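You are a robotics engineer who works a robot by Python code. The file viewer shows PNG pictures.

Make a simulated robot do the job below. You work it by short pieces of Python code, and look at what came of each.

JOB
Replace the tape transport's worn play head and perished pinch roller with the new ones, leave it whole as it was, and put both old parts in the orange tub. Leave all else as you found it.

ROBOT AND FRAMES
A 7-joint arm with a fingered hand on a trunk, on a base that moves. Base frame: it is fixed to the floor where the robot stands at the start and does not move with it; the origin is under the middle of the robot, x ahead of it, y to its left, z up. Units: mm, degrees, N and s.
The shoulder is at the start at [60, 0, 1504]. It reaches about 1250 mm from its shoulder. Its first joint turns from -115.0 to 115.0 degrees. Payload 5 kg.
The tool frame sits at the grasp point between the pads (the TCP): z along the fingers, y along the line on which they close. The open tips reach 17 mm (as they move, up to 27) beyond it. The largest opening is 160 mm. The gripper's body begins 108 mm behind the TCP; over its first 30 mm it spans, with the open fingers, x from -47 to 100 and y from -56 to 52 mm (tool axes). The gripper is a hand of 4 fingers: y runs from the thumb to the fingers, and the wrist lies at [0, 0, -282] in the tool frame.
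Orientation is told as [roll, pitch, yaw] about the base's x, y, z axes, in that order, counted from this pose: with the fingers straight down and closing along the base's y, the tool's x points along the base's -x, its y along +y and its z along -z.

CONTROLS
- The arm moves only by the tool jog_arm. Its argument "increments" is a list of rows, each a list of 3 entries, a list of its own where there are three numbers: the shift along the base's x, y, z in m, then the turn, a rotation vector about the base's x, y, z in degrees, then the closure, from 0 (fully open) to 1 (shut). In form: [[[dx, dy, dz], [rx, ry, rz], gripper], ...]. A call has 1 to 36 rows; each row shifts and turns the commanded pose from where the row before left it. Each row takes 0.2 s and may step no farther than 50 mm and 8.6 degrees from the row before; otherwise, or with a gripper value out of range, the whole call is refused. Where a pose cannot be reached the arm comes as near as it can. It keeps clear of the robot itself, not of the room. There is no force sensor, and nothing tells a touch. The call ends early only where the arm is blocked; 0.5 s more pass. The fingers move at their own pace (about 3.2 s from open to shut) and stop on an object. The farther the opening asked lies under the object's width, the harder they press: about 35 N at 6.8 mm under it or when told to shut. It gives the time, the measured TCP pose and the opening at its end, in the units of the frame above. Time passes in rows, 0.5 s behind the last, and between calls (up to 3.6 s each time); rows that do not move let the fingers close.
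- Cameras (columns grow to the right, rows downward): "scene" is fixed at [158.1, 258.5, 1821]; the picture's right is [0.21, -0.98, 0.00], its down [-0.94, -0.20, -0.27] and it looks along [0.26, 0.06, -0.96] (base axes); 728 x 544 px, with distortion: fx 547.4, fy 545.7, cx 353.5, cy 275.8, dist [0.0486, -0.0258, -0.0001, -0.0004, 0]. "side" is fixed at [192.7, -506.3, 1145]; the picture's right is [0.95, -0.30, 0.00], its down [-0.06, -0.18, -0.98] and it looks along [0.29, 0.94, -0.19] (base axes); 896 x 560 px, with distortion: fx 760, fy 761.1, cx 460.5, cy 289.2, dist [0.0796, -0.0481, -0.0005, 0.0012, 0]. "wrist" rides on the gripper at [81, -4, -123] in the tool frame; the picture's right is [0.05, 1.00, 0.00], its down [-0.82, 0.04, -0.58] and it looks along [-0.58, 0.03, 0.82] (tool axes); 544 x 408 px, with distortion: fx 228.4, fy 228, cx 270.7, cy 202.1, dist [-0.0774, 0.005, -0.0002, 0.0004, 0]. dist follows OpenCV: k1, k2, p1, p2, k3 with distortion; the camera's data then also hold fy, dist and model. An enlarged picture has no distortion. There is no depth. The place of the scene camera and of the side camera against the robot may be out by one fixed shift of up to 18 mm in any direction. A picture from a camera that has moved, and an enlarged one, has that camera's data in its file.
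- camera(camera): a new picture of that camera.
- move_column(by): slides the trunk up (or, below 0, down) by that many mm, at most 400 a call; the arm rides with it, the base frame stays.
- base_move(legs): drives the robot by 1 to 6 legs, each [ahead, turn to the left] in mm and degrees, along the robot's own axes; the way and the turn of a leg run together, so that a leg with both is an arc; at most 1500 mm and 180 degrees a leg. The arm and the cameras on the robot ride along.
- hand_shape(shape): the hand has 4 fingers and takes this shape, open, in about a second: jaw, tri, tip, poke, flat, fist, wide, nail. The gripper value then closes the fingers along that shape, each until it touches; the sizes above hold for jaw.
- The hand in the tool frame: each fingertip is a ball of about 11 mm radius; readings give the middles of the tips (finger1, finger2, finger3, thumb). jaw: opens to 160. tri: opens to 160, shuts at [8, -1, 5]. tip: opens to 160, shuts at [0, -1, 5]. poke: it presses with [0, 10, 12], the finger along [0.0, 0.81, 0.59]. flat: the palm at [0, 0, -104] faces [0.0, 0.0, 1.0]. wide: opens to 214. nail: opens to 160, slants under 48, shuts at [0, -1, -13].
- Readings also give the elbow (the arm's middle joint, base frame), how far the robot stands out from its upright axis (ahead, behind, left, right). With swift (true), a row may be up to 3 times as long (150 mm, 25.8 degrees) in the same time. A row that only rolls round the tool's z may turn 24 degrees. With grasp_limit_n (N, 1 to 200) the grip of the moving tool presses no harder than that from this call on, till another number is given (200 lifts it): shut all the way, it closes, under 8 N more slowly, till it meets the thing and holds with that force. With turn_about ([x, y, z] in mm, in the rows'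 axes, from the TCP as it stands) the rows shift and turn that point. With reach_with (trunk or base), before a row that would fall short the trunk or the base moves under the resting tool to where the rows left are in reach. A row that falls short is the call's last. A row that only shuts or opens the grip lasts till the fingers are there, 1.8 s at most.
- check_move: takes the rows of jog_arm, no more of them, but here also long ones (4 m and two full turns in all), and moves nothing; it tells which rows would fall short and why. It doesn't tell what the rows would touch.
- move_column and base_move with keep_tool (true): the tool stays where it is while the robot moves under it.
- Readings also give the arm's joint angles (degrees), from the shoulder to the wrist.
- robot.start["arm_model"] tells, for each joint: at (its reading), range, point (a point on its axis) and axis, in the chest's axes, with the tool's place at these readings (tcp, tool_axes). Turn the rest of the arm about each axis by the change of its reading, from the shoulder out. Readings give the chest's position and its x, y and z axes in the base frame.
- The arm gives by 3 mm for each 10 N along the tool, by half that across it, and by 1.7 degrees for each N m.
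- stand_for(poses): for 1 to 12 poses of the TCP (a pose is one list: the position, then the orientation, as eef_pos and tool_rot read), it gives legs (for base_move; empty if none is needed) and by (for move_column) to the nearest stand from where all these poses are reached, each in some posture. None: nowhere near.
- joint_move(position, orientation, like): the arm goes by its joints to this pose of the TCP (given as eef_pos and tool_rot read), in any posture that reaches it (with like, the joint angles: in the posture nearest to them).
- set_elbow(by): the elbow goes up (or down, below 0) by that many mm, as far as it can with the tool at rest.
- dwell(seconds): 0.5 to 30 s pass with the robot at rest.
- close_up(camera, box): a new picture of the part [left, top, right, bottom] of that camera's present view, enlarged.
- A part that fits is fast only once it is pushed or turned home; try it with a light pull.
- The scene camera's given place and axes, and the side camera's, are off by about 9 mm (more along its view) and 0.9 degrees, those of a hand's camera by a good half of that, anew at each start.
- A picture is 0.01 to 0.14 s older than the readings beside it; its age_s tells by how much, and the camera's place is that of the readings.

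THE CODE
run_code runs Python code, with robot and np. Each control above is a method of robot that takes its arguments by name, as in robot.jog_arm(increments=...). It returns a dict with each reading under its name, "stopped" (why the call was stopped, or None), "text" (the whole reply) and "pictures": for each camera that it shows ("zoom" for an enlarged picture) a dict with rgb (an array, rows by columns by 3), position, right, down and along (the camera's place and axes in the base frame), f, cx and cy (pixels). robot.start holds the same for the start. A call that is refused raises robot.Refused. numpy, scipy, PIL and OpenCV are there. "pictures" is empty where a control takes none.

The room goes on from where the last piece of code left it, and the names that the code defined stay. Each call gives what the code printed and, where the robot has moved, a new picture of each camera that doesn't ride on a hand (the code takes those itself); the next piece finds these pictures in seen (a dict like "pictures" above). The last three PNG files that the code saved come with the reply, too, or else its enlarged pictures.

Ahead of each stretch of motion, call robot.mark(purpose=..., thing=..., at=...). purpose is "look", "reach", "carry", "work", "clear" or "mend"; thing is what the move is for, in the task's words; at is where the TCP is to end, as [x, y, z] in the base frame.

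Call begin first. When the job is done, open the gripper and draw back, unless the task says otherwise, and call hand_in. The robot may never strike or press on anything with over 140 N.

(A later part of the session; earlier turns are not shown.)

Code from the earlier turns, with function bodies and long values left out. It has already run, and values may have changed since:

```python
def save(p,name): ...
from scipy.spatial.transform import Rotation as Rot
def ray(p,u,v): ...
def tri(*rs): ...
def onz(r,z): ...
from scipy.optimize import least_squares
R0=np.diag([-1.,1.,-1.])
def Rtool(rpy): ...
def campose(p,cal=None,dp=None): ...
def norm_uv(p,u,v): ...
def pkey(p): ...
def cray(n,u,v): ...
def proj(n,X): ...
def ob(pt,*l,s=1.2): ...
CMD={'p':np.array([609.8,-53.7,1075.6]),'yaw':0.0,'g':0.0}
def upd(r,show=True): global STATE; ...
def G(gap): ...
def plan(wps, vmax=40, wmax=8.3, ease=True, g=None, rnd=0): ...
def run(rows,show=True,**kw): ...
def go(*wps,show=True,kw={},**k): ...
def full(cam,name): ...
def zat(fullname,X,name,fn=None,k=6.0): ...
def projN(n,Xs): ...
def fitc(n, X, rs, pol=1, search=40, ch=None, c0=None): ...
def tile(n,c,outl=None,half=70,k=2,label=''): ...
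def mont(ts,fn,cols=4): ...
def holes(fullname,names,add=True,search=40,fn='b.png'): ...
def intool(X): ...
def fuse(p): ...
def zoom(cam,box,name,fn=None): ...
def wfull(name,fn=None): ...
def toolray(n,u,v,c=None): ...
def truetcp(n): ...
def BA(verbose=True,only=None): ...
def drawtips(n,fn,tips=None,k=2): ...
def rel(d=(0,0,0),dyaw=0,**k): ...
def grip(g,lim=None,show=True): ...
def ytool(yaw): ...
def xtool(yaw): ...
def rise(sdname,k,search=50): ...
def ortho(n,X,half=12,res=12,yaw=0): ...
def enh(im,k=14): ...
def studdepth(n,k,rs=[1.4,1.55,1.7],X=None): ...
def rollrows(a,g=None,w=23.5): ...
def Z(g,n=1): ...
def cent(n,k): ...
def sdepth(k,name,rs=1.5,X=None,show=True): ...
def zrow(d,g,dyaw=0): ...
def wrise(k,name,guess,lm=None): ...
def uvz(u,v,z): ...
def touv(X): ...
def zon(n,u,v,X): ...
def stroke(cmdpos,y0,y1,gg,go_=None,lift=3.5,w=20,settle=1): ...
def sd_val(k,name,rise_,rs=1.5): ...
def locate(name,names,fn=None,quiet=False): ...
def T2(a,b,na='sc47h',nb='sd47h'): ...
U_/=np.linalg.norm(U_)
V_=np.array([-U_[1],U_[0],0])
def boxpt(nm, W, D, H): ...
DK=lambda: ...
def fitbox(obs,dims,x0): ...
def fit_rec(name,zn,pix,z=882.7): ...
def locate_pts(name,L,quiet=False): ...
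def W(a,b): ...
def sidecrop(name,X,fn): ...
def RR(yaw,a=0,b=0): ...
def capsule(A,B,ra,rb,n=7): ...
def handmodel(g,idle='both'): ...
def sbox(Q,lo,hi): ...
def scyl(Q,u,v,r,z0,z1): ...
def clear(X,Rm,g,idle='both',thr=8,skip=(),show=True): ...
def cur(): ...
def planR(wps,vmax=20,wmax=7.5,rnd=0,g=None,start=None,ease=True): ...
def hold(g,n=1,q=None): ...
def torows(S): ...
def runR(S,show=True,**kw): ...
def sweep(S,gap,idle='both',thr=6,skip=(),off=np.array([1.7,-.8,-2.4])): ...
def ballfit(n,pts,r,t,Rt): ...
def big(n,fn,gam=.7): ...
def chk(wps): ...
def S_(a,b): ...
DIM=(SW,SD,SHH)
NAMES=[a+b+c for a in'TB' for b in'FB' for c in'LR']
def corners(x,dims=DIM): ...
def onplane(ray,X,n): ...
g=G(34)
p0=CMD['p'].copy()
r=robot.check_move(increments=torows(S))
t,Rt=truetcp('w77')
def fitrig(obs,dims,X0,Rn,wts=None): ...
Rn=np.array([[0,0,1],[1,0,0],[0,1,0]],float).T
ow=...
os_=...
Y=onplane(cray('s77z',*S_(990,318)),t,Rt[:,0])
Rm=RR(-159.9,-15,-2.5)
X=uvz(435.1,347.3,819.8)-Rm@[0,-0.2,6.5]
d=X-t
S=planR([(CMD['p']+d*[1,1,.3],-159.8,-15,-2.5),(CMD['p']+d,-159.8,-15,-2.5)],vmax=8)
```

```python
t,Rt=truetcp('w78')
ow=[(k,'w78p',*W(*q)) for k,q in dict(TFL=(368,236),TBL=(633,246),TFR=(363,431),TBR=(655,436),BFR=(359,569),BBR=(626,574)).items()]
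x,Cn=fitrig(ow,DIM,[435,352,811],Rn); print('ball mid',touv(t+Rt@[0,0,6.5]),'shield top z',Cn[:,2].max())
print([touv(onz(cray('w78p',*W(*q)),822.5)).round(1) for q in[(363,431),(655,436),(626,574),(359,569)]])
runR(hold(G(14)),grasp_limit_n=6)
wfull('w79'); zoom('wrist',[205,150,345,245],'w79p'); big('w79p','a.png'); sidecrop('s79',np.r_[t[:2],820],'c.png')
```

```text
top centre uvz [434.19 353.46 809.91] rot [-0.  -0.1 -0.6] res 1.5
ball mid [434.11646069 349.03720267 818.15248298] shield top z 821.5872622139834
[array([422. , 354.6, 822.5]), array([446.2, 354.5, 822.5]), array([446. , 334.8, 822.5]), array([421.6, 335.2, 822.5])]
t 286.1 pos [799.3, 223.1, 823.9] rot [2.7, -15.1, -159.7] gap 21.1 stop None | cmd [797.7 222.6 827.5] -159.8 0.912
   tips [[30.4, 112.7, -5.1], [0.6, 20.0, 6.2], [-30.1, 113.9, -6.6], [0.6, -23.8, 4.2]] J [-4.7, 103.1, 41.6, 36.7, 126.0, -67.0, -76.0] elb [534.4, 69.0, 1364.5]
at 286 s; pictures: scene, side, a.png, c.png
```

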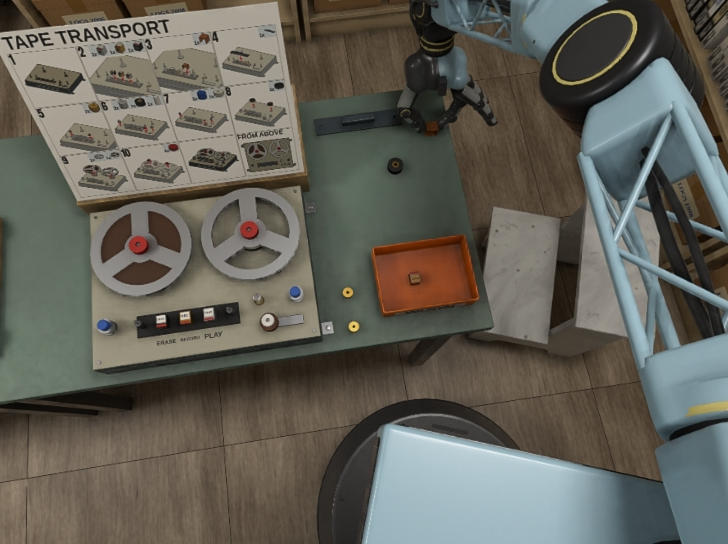

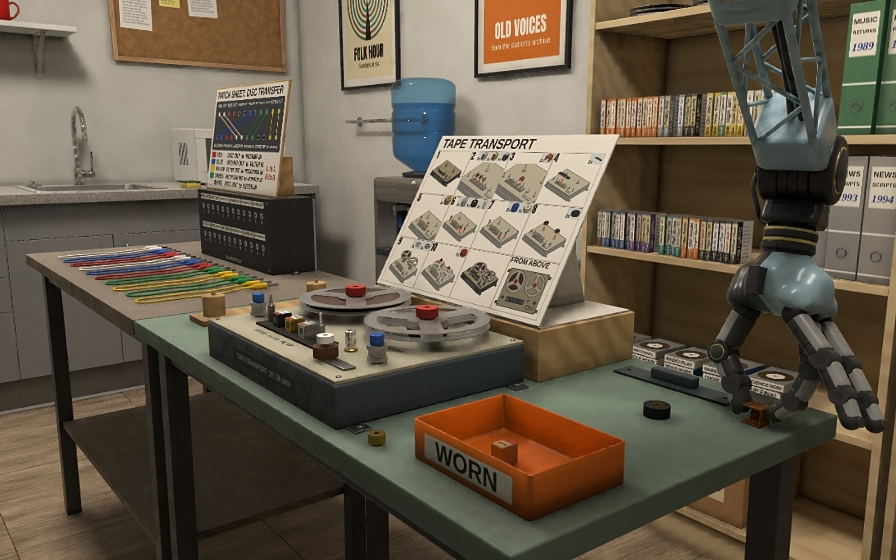

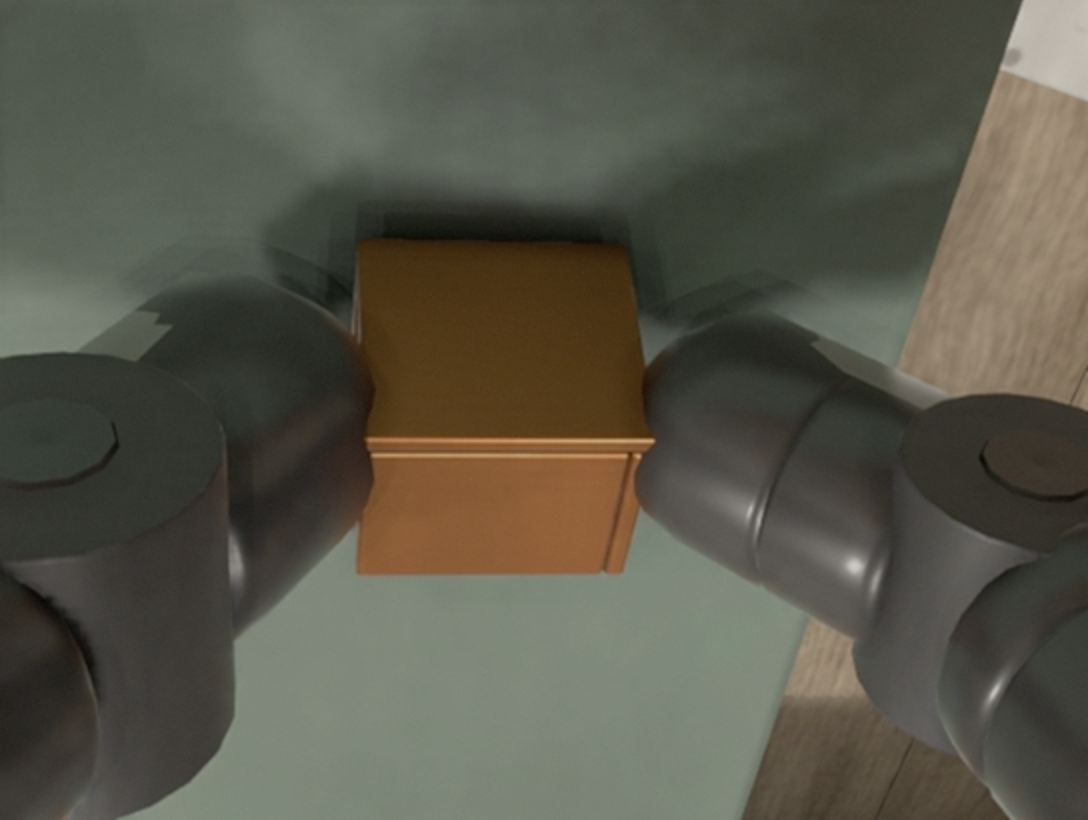

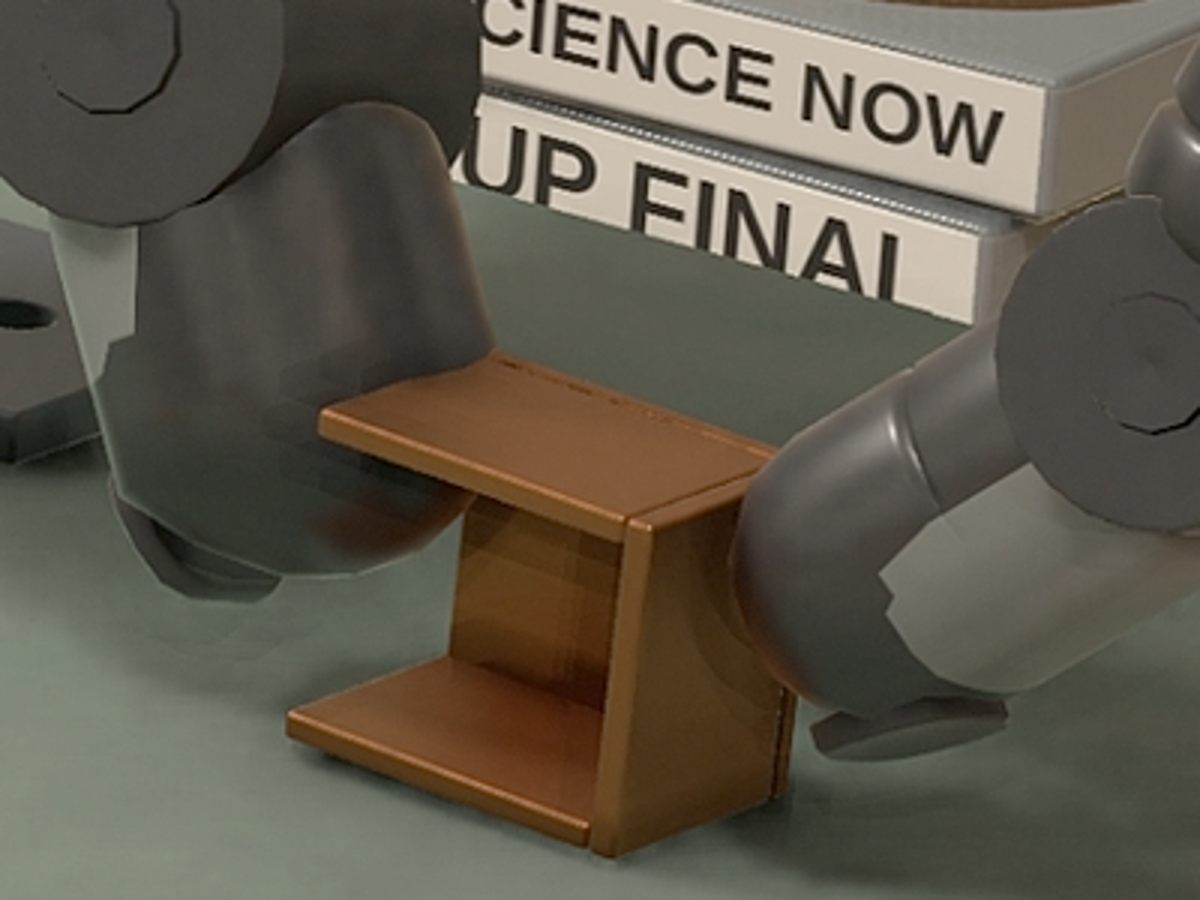

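```python
p0=CMD['p'].copy()
robot.mark(purpose='mend',thing='head shield',at=[float(x) for x in uvz(431,330,822)])
S=planR([(p0+[0,0,30]-2*U_,-159.8,-13,-2.5),(p0+[0,0,42]-4*U_-10*V_,-159.8,10,-2.5),(p0+[0,0,38]-4*U_-18*V_,-159.8,50,-2.5),(p0+[0,0,24]-4*U_-20*V_,-159.8,60,-2.5)],vmax=10,wmax=6.5,rnd=10)
sweep(S,22,thr=12)
r=robot.check_move(increments=torows(S)); print(r['text'][:100]); assert 'every row is in reach' in r['text']
runR(S)
wfull('w80'); zoom('wrist',[205,150,345,245],'w80p'); big('w80p','a.png'); t,Rt=truetcp('w80'); print(touv(t)); full('scene','c80'); zat('c80',t,'c80z','b.png')
```

```text
16 rows [((8.4, 0), ('thumb', 'table')), ((10.3, 0), ('finger', 'table'))]
every row is in reach
fingertips at the last pose, as now bent (base frame): [[824.0, 116.0, 880.0],
t 290.6 pos [779.9, 218.6, 848.9] rot [3.1, 60.0, -159.4] gap 21.2 stop None | cmd [777.5 219.4 851.5] -159.8 0.912
   tips [[30.0, 96.9, 3.8], [0.6, 20.0, 6.2], [-30.0, 94.9, 3.7], [0.6, -23.8, 4.2]] J [21.0, 104.2, 37.8, 93.3, -15.5, -58.1, 39.8] elb [514.5, -144.2, 1347.3]
[430.40733442 330.64091073 848.73089057]
at 291 s; pictures: scene, side, a.png, b.png
```

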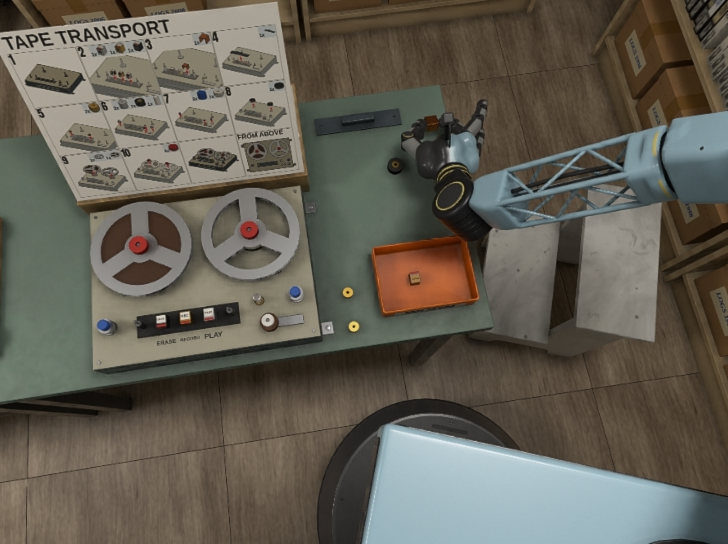

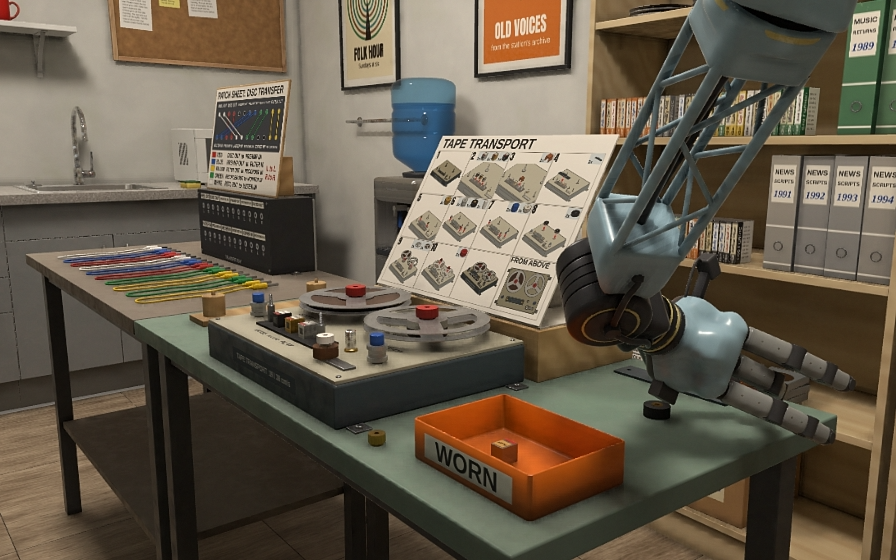

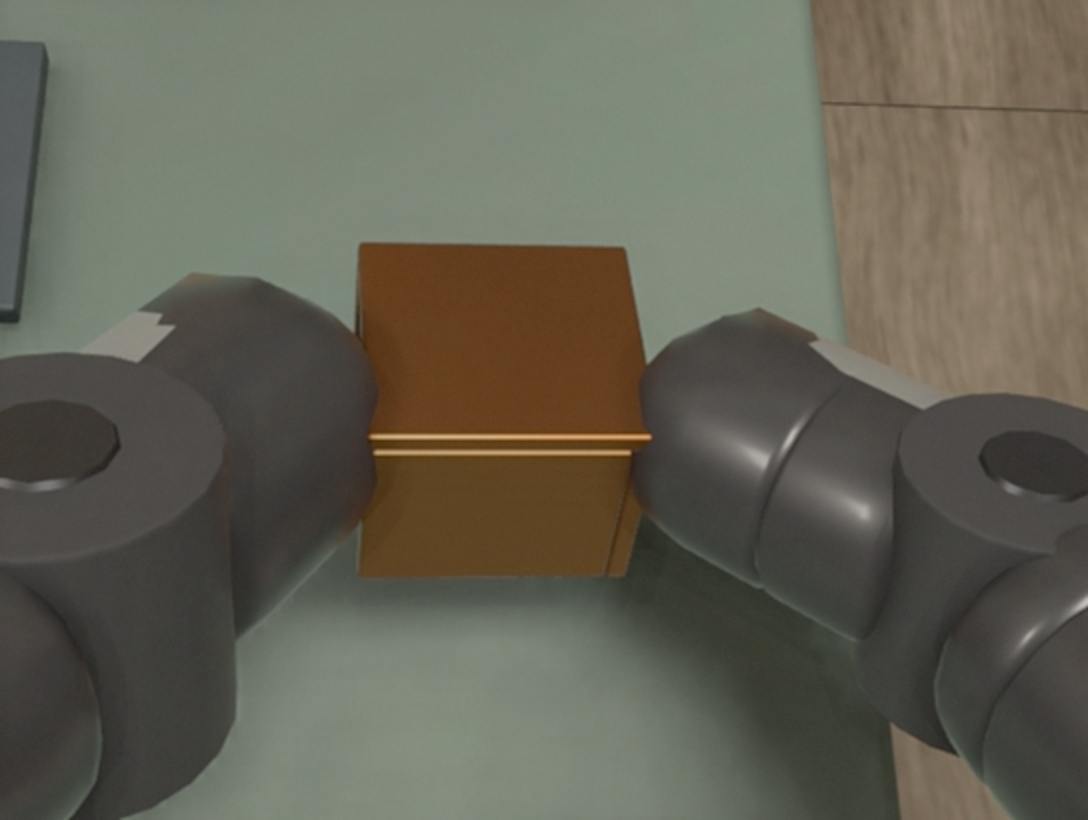

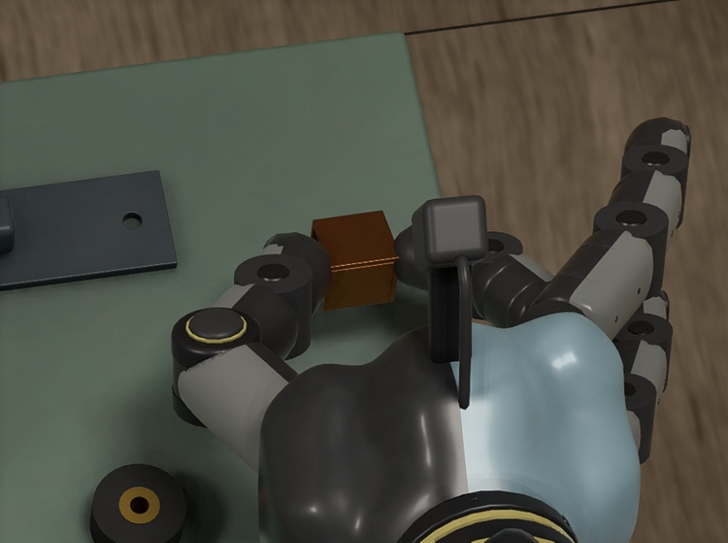

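```python
ow=[(k,'w80p',*W(*q)) for k,q in dict(TFL=(360,242),TBL=(626,248),TFR=(361,434),TBR=(652,435),BFR=(359,578),BBR=(626,577)).items()]
Rup=np.array([[0,-1,0],[1,0,0],[0,0,1]],float).T
x,Cn=fitrig(ow,DIM,[430,340,852],Rup); print(dict(zip(NAMES,(Cn[:,2]-t[2]).round(1))))
h=798.9-(Cn[:,2].min()-t[2]); print('TCP z',h); clear(np.r_[t[:2],h],Rt,22,thr=10)
```

```text
top centre uvz [430.38 345.02 847.76] rot [-16.3  -0.    0.8] res 1.4
{'TFL': np.float64(-4.2), 'TFR': np.float64(2.3), 'TBL': np.float64(-4.2), 'TBR': np.float64(2.3), 'BFL': np.float64(-23.5), 'BFR': np.float64(-17.0), 'BBL': np.float64(-23.5), 'BBR': np.float64(-17.0)}
TCP z 822.4411234344917
[(7.7, 'thumb', 'table'), (9.1, 'finger', 'table')]
at 291 s; pictures: none, as the robot has not moved
```

```python
S=planR([(CMD['p']+[0,0,-26.6],-159.8,60,-2.5)],vmax=8)
runR(S,show=True)
g=G(34); p0=CMD['p'].copy()
S=hold(g)+hold(g,1)+planR([(p0+[0,0,14],-159.8,58,-3),(p0+[0,0,42]+4*V_,-159.8,38,-4),(p0+[0,0,42]+8*V_,-159.8,6,-5.5),(p0+[0,0,30]+9*V_,-159.8,0,-5.5)],vmax=12,wmax=7,rnd=10,g=g)
sweep(S,34,thr=8)
r=robot.check_move(increments=torows(S)); assert 'every row is in reach' in r['text']
runR(S)
wfull('w81'); t,Rt=truetcp('w81'); print(touv(t)); zat('w81',np.r_[t[:2],812],'w81z',k=5); big('w81z','b.png'); sidecrop('s81',np.r_[t[:2],820],'c.png')
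```

```text
t 292.0 pos [779.0, 218.6, 823.1] rot [3.1, 60.0, -159.3] gap 21.2 stop None | cmd [777.5 219.4 824.9] -159.8 0.912
   tips [[30.0, 96.9, 3.8], [0.6, 20.0, 6.2], [-30.0, 94.9, 3.7], [0.6, -23.8, 4.2]] J [20.3, 106.7, 37.2, 89.7, -17.3, -57.2, 40.9] elb [505.8, -134.5, 1328.5]
14 rows [((7.8, 0), ('thumb', 'table'))]
t 296.5 pos [786.6, 222.1, 851.7] rot [5.9, -0.1, -159.9] gap 33.0 stop None | cmd [786.  222.5 854.9] -159.8 0.787
   tips [[30.5, 125.1, -14.7], [-0.5, 27.4, 6.7], [-29.7, 124.8, -14.8], [0.7, -29.0, 4.0]] J [0.4, 89.6, 33.5, 67.7, 113.1, -43.3, -51.9] elb [559.9, 21.8, 1470.9]
[429.85783255 338.3272738  851.38405333]
at 296 s; pictures: scene, side, b.png, c.png
```

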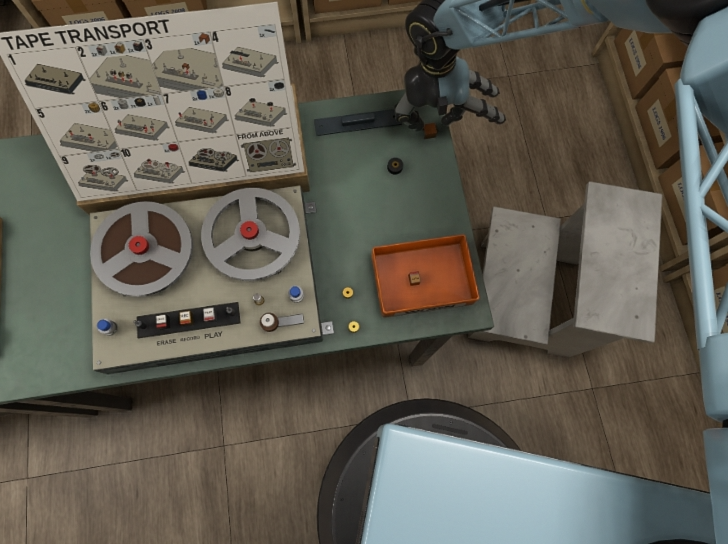

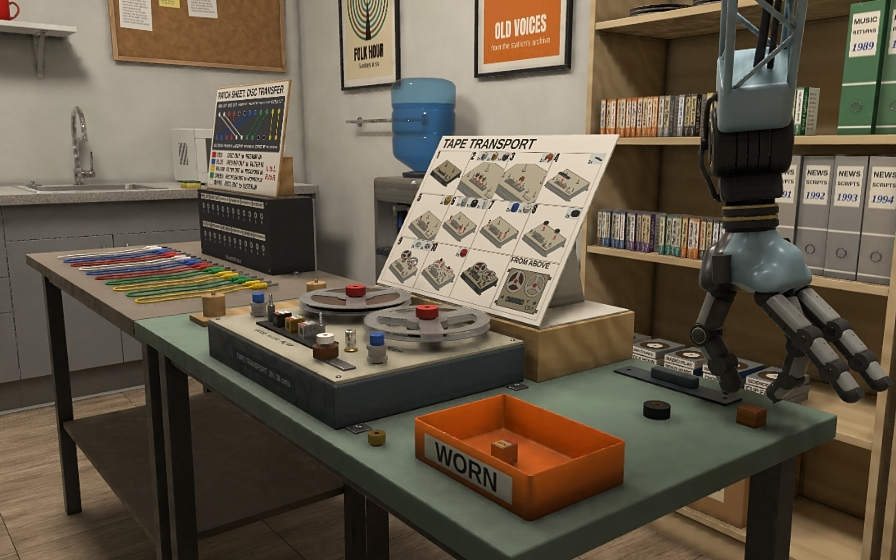

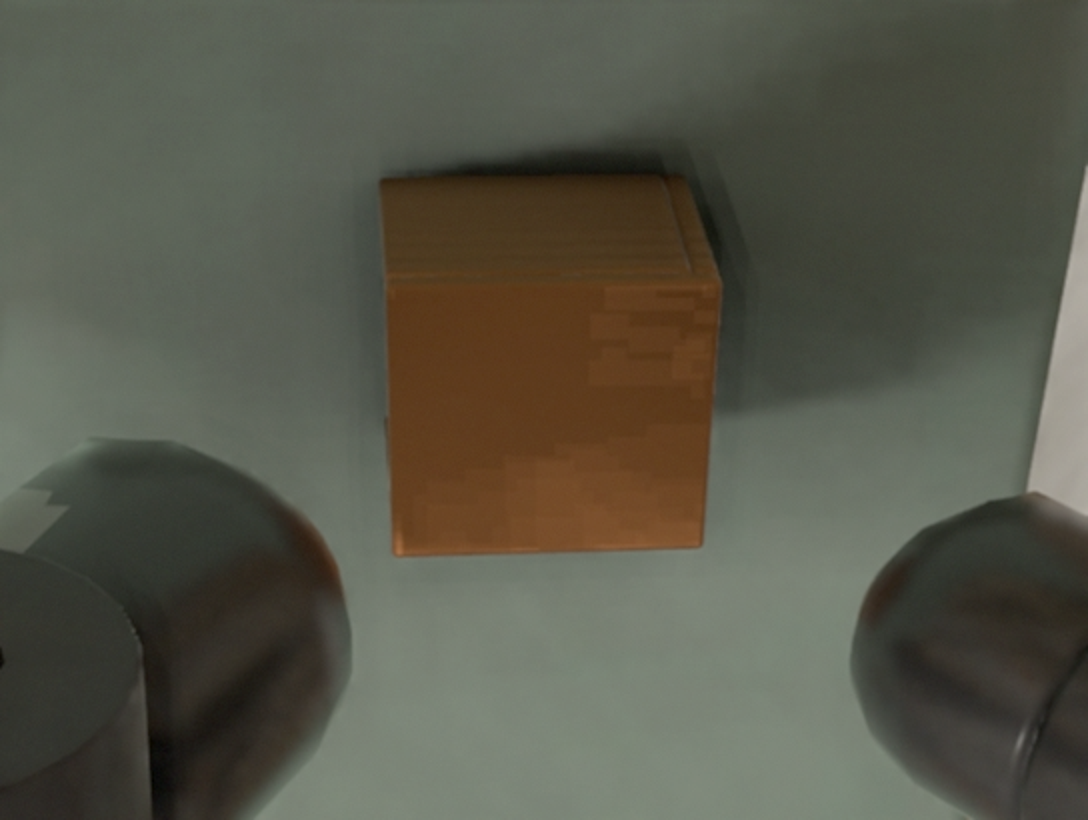

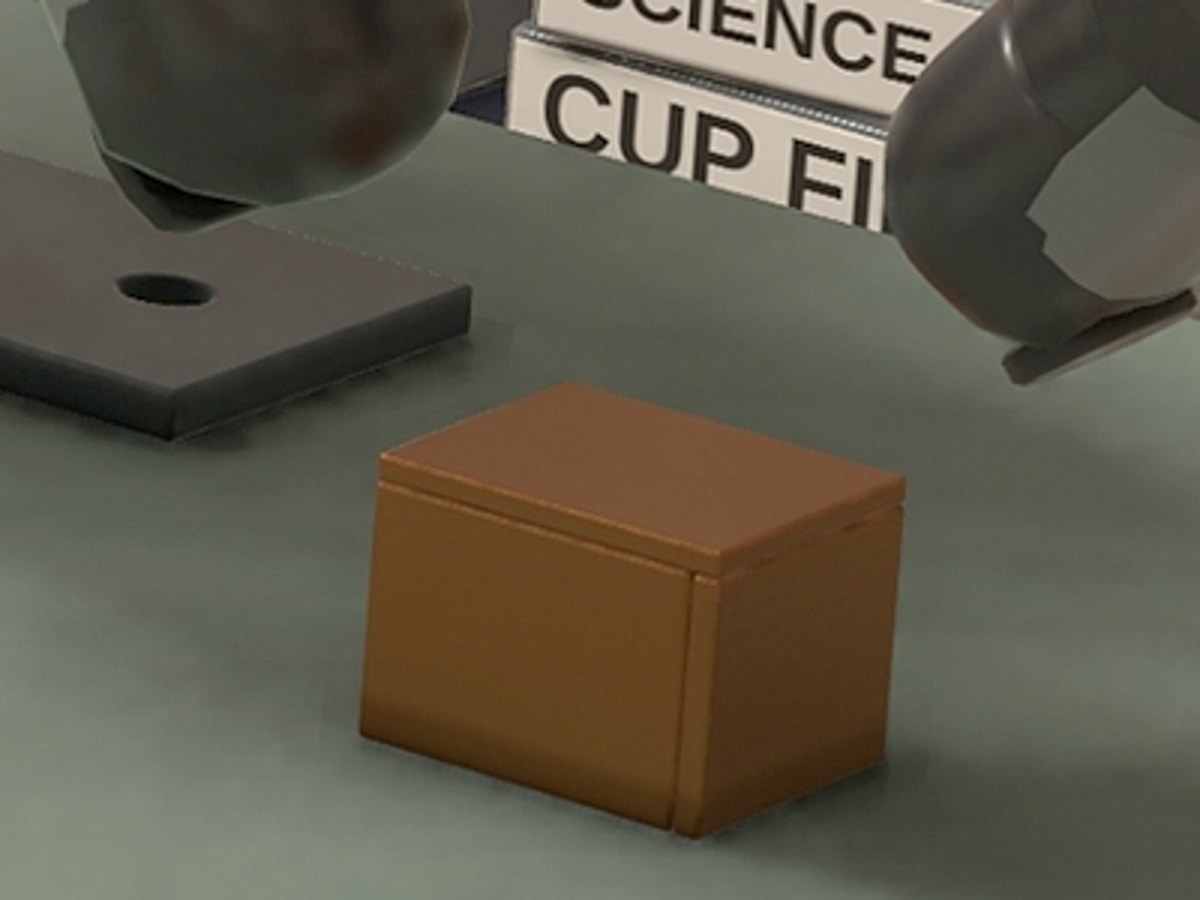

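```python
ow=[(k,'w81z',*W(*q)) for k,q in dict(TFL=(385,281),TBL=(722,278),TBR=(703,548),TFR=(393,557),BFL=(380,179),BBL=(685,175)).items()]
x,Cn=fitrig(ow,DIM,[430,340,819],Rup)
Xs=np.array([onz(cray('w81z',*W(*q)),818.9) for q in[(385,281),(722,278),(703,548),(393,557)]]); C=Xs.mean(0); print(touv(C))
d=Xs[1]+Xs[2]-Xs[0]-Xs[3]; yw=np.degrees(np.arctan2(-d[0],d[1])); print('yaw',yw,np.linalg.norm(d)/2, Rot.from_matrix(Rt@R0.T).as_euler('xyz',degrees=True))
Rm=RR(yw,0,-5.9); X=np.r_[C[:2],823.7]-(Rm@[0,-.2,6.3])*[1,1,0]
robot.mark(purpose='reach',thing='head shield',at=[float(x) for x in X])
d=X-t; print(d)
runR(planR([(CMD['p']+d*[1,1,.3],yw+.1,0,-5.5),(CMD['p']+d,yw+.1,0,-5.5)],vmax=8))
wfull('w82'); zoom('wrist',[205,150,345,245],'w82p'); big('w82p','a.png'); sidecrop('s82',np.r_[t[:2],820],'c.png')
```

```text
top centre uvz [429.62 341.66 819.29] rot [-2.  -0.4  1. ] res 1.5
[429.68162581 341.49440369 818.9       ]
yaw -158.74890919518992 24.51252658143592 [   5.92211092   -0.07827301 -159.86532278]
[  2.74313077   1.690305   -27.68405333]
t 297.9 pos [790.0, 223.4, 825.4] rot [5.9, -0.1, -158.8] gap 33.0 stop None | cmd [788.7 224.2 827.2] -158.6 0.787
   tips [[30.5, 125.1, -14.7], [-0.5, 27.4, 6.7], [-29.7, 124.8, -14.8], [0.7, -29.0, 4.0]] J [-0.3, 92.8, 33.9, 63.6, 112.8, -43.5, -54.3] elb [556.1, 28.5, 1445.0]
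at 298 s; pictures: scene, side, a.png, c.png
```

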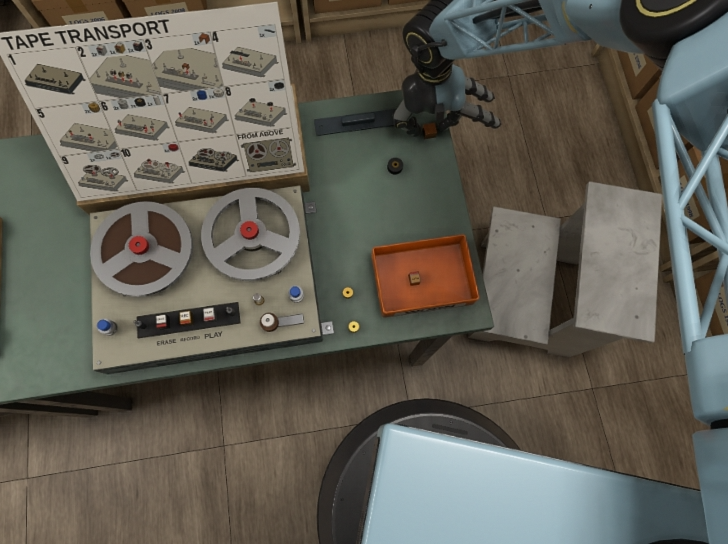

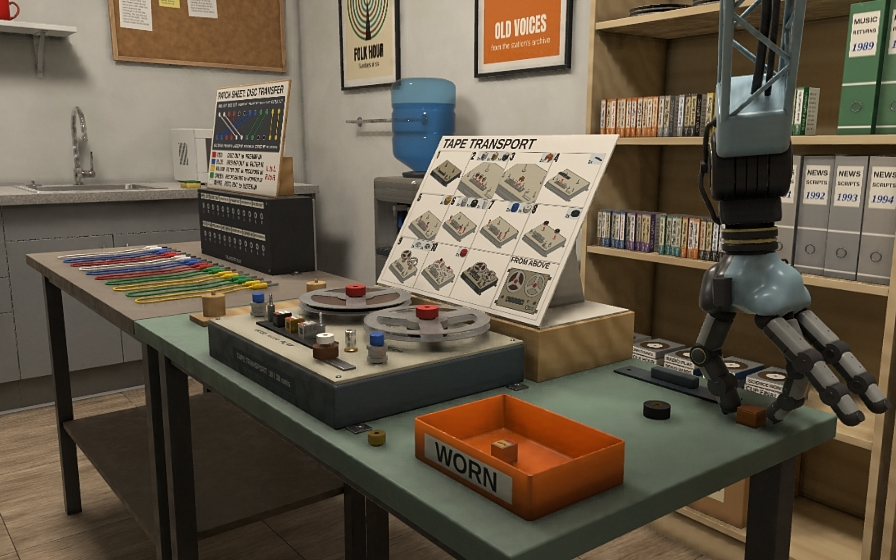

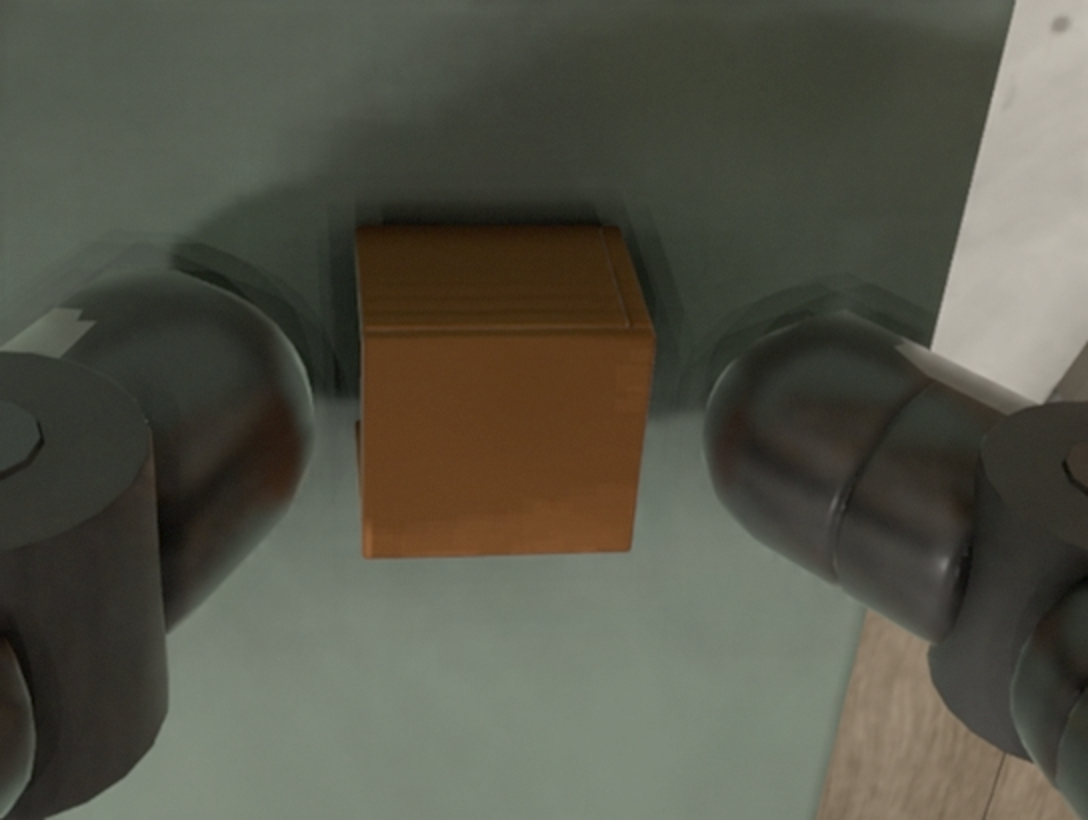

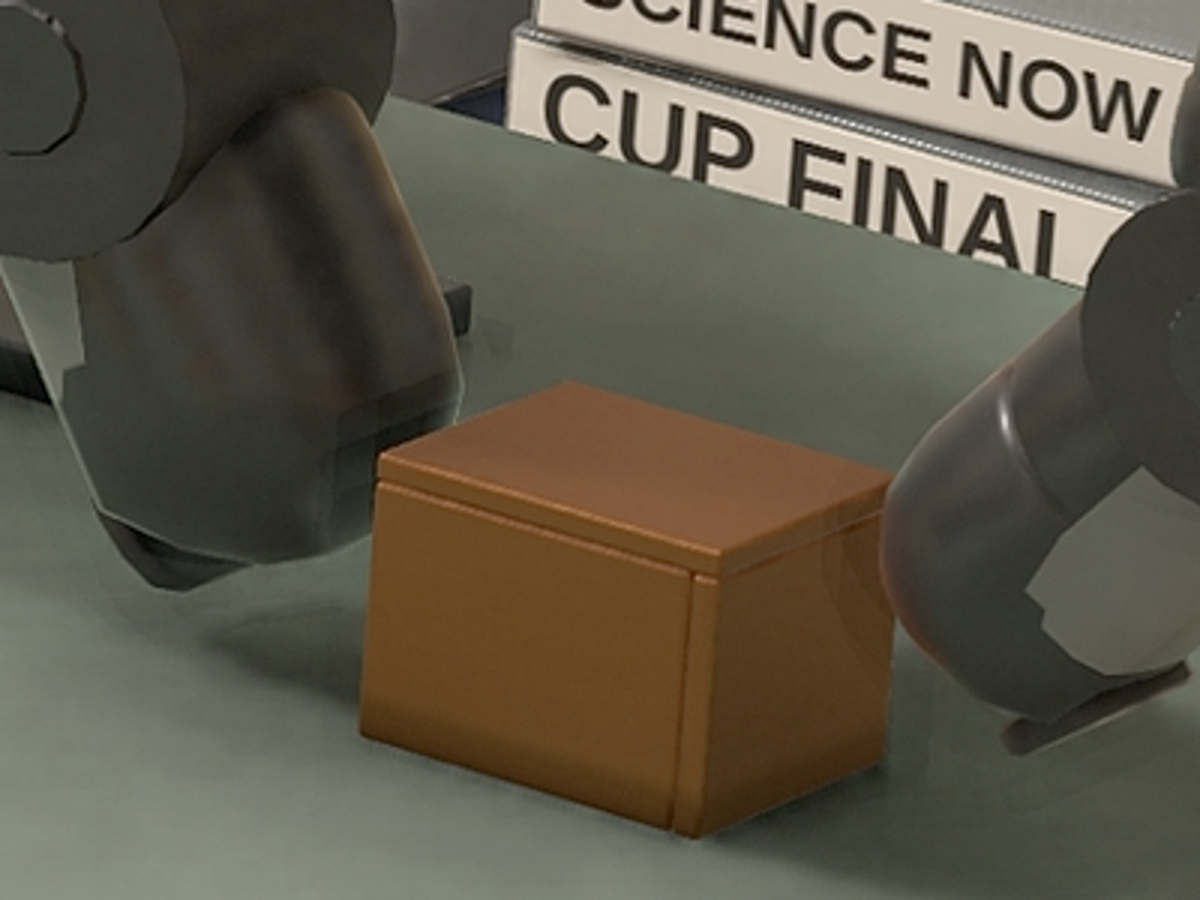

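```python
t,Rt=truetcp('w82')
ow=[(k,'w82p',*W(*q)) for k,q in dict(TFL=(363,329),TBL=(656,327),TBR=(631,551),TFR=(363,559),BFL=(356,226),BBL=(618,226)).items()]
x,Cn=fitrig(ow,DIM,[430,340,819],Rup); print(touv(t), (Rt.T@(Cn[:4].mean(0)-t)).round(2))
print('thumb c',touv(t+Rt@[0,-24.5,5.3]),'finger c',touv(t+Rt@[0,23,7.3]))
# height of the nails by the side camera, against the shield's own bottom
os_=[(k,'s82z',*S_(*q)) for k,q in dict(TFR=(380,456),TFL=(570,381),TBL=(906,477),TBR=(719,555),BFR=(360,736),BBR=(696,839),BBL=(884,760)).items()]
os_=[(k,'s81z',a,b) for k,n,a,b in os_]
xs,Cs=fitrig(os_,DIM,[430,340,819],Rup); Cm=Cs[:4].mean(0)
for q in[(180,590),(1015,755)]: print(touv(onplane(cray('s82z',*S_(*q)),Cm,Rt[:,0]))-touv(Cm))
```

```text
top centre uvz [430.35 340.99 819.44] rot [-3.6 -0.3  0.9] res 1.2
[429.70369993 341.72943327 825.34072588] [-0.73  0.02  5.94]
thumb c [405.8845357  341.40969825 817.53782994] finger c [453.33322159 342.00607903 820.45614063]
top centre uvz [426.53 348.43 816.06] rot [0.2 0.1 1.2] res 1.3
[-33.18891375  -0.46958623 -18.36994243]
[ 27.49556755   0.30100464 -12.1931086 ]
at 298 s; pictures: none, as the robot has not moved
```

```python
g=G(14); q=cur(); q[2]-=0.9; q[:3]+=Rt[:,0]*-0.5
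runR([(q,g)]+hold(g,1,q),grasp_limit_n=6)
SS=uvz(-36.9,1.3,884.6)
robot.mark(purpose='carry',thing='head shield',at=[float(SS[0]),float(SS[1]),898.])
runR(planR([(CMD['p']+[0,0,20]-4*U_,CMD['yaw'],0,-5.5)],vmax=8))
wfull('w83'); zoom('wrist',[205,150,345,245],'w83p'); big('w83p','a.png'); sidecrop('s83',np.r_[t[:2],835],'c.png')
```

```text
t 298.8 pos [790.2, 224.8, 823.4] rot [5.9, -0.1, -158.8] gap 19.3 stop None | cmd [788.2 224.1 826.3] -158.6 0.912
   tips [[29.8, 123.9, -14.9], [0.4, 22.5, 6.8], [-29.7, 124.8, -14.8], [0.2, -23.2, 3.7]] J [-0.4, 92.9, 33.9, 63.5, 112.8, -43.4, -54.2] elb [557.2, 25.3, 1442.2]
t 300.3 pos [788.4, 228.0, 843.4] rot [5.9, 0.0, -158.3] gap 21.2 stop None | cmd [786.8 227.8 846.3] -158.6 0.912
   tips [[29.9, 95.3, 5.5], [-0.8, 19.8, 6.7], [-29.9, 94.7, 4.6], [0.2, -23.2, 3.7]] J [0.0, 90.8, 34.2, 66.1, 112.5, -43.7, -53.4] elb [559.1, 29.8, 1461.3]
at 300 s; pictures: scene, side, a.png, c.png
```

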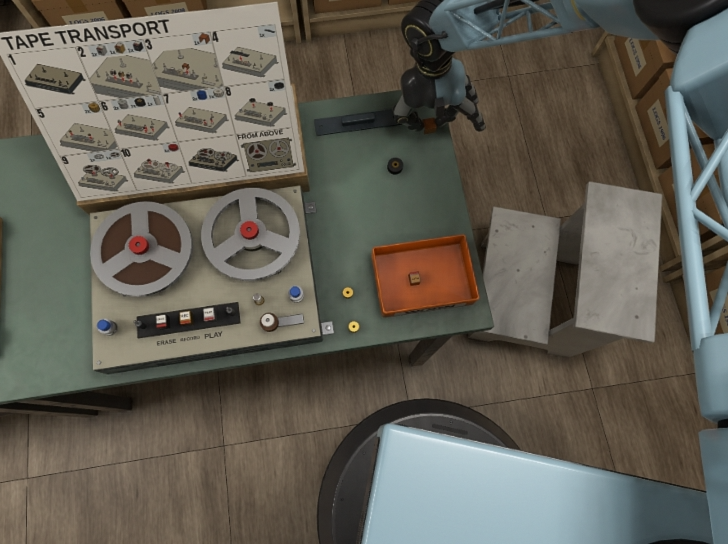

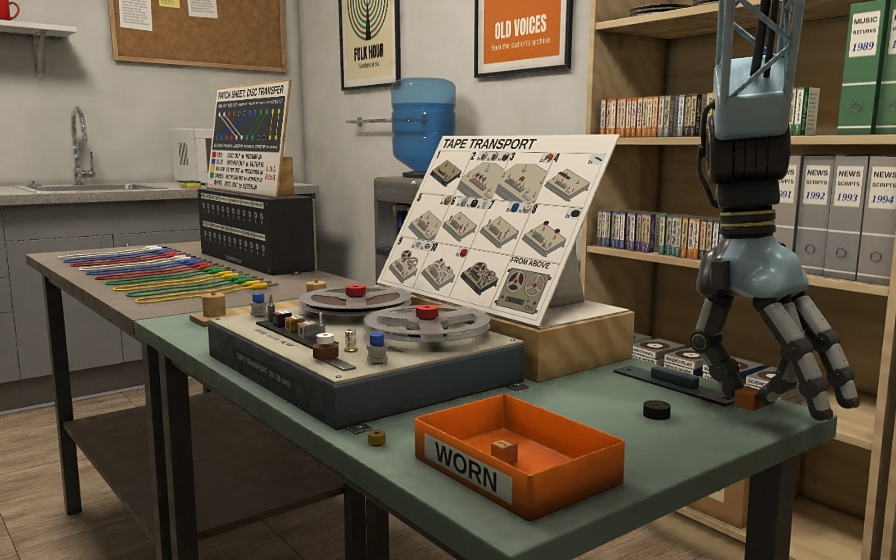

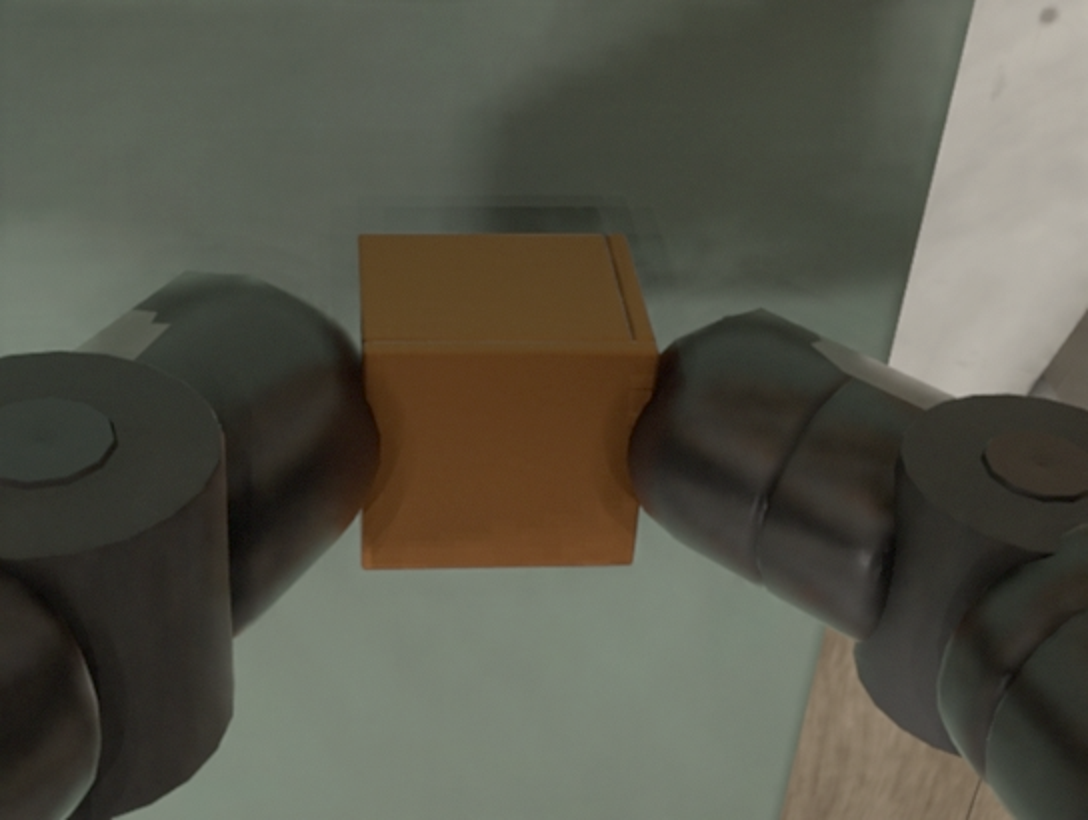

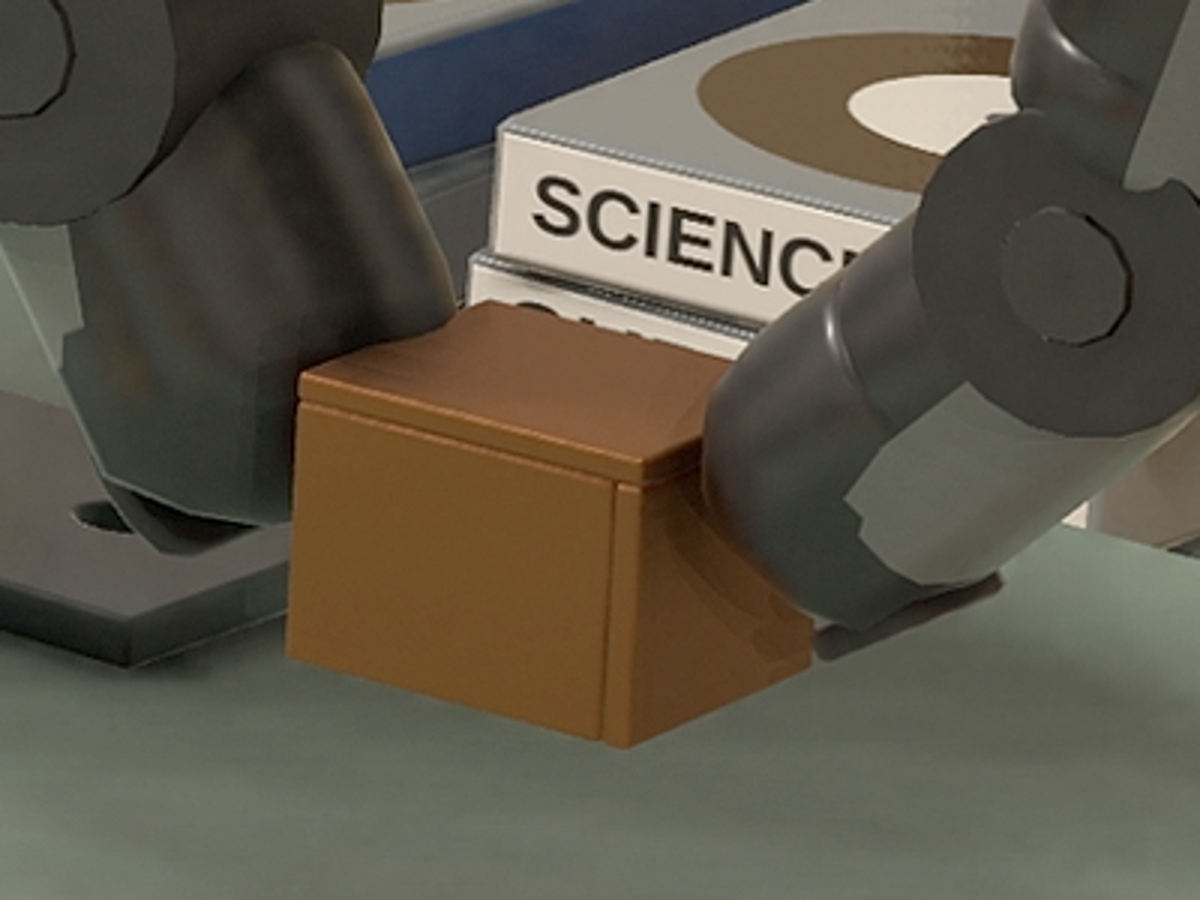

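```python
p0=CMD['p'].copy(); off=np.array([1.7,-.8,-2.4])
tg=np.r_[SS[:2],914.]-off
S=planR([(uvz(390,280,925),-150,0,-5.5),(uvz(300,110,965),-115,0,-5.5),(uvz(160,25,968),-85,0,-5.5),(uvz(-20,2,965),-71,0,-5.5),(tg+[0,0,30],-70,0,-5.5)],vmax=32,wmax=8,rnd=45)
S+=planR([(tg,-70,0,-5.5)],vmax=8,start=S[-1][0])
sweep(S,22,thr=25)
r=robot.check_move(increments=torows(S)); assert 'every row is in reach' in r['text']
runR(S)
t,Rt=locate('w84',['nutW','redR','redL','screwFR','screwFL','studR','studL'],'c.png'); zoom('wrist',[205,135,345,240],'w84p'); big('w84p','a.png'); sidecrop('s84',SS+[0,0,6],'b.png')
```

```text
29 rows [((14.6, 28), ('thumb', 'play')), ((17.9, 28), ('finger', 'play')), ((19.6, 28), ('idle-1', 'reelR')), ((19.7, 28), ('idle+1', 'reelL'))]
t 306.3 pos [307.1, 542.8, 913.4] rot [5.5, 0.1, -69.7] gap 20.1 stop None | cmd [305.9 542.8 916.4] -70.0 0.912
   tips [[29.9, 95.3, 5.5], [0.0, 19.7, 6.9], [-29.9, 94.7, 4.6], [0.2, -23.2, 3.7]] J [-37.6, 77.1, 34.5, 105.0, 82.1, -36.1, -57.5] elb [436.2, 324.9, 1578.9]
w84 true [307.62 542.72 913.76] uv [-37.6    1.62] rpy [  5.57   0.09 -69.73] sd [0.14 0.19 0.12] true-cmd [ 1.75 -0.03 -2.64] used ['nutW', 'redL', 'screwFR'] res [-0.3 -0.3  0.2  0.2  0.3  0.1]
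at 306 s; pictures: scene, side, c.png, a.png, b.png
```

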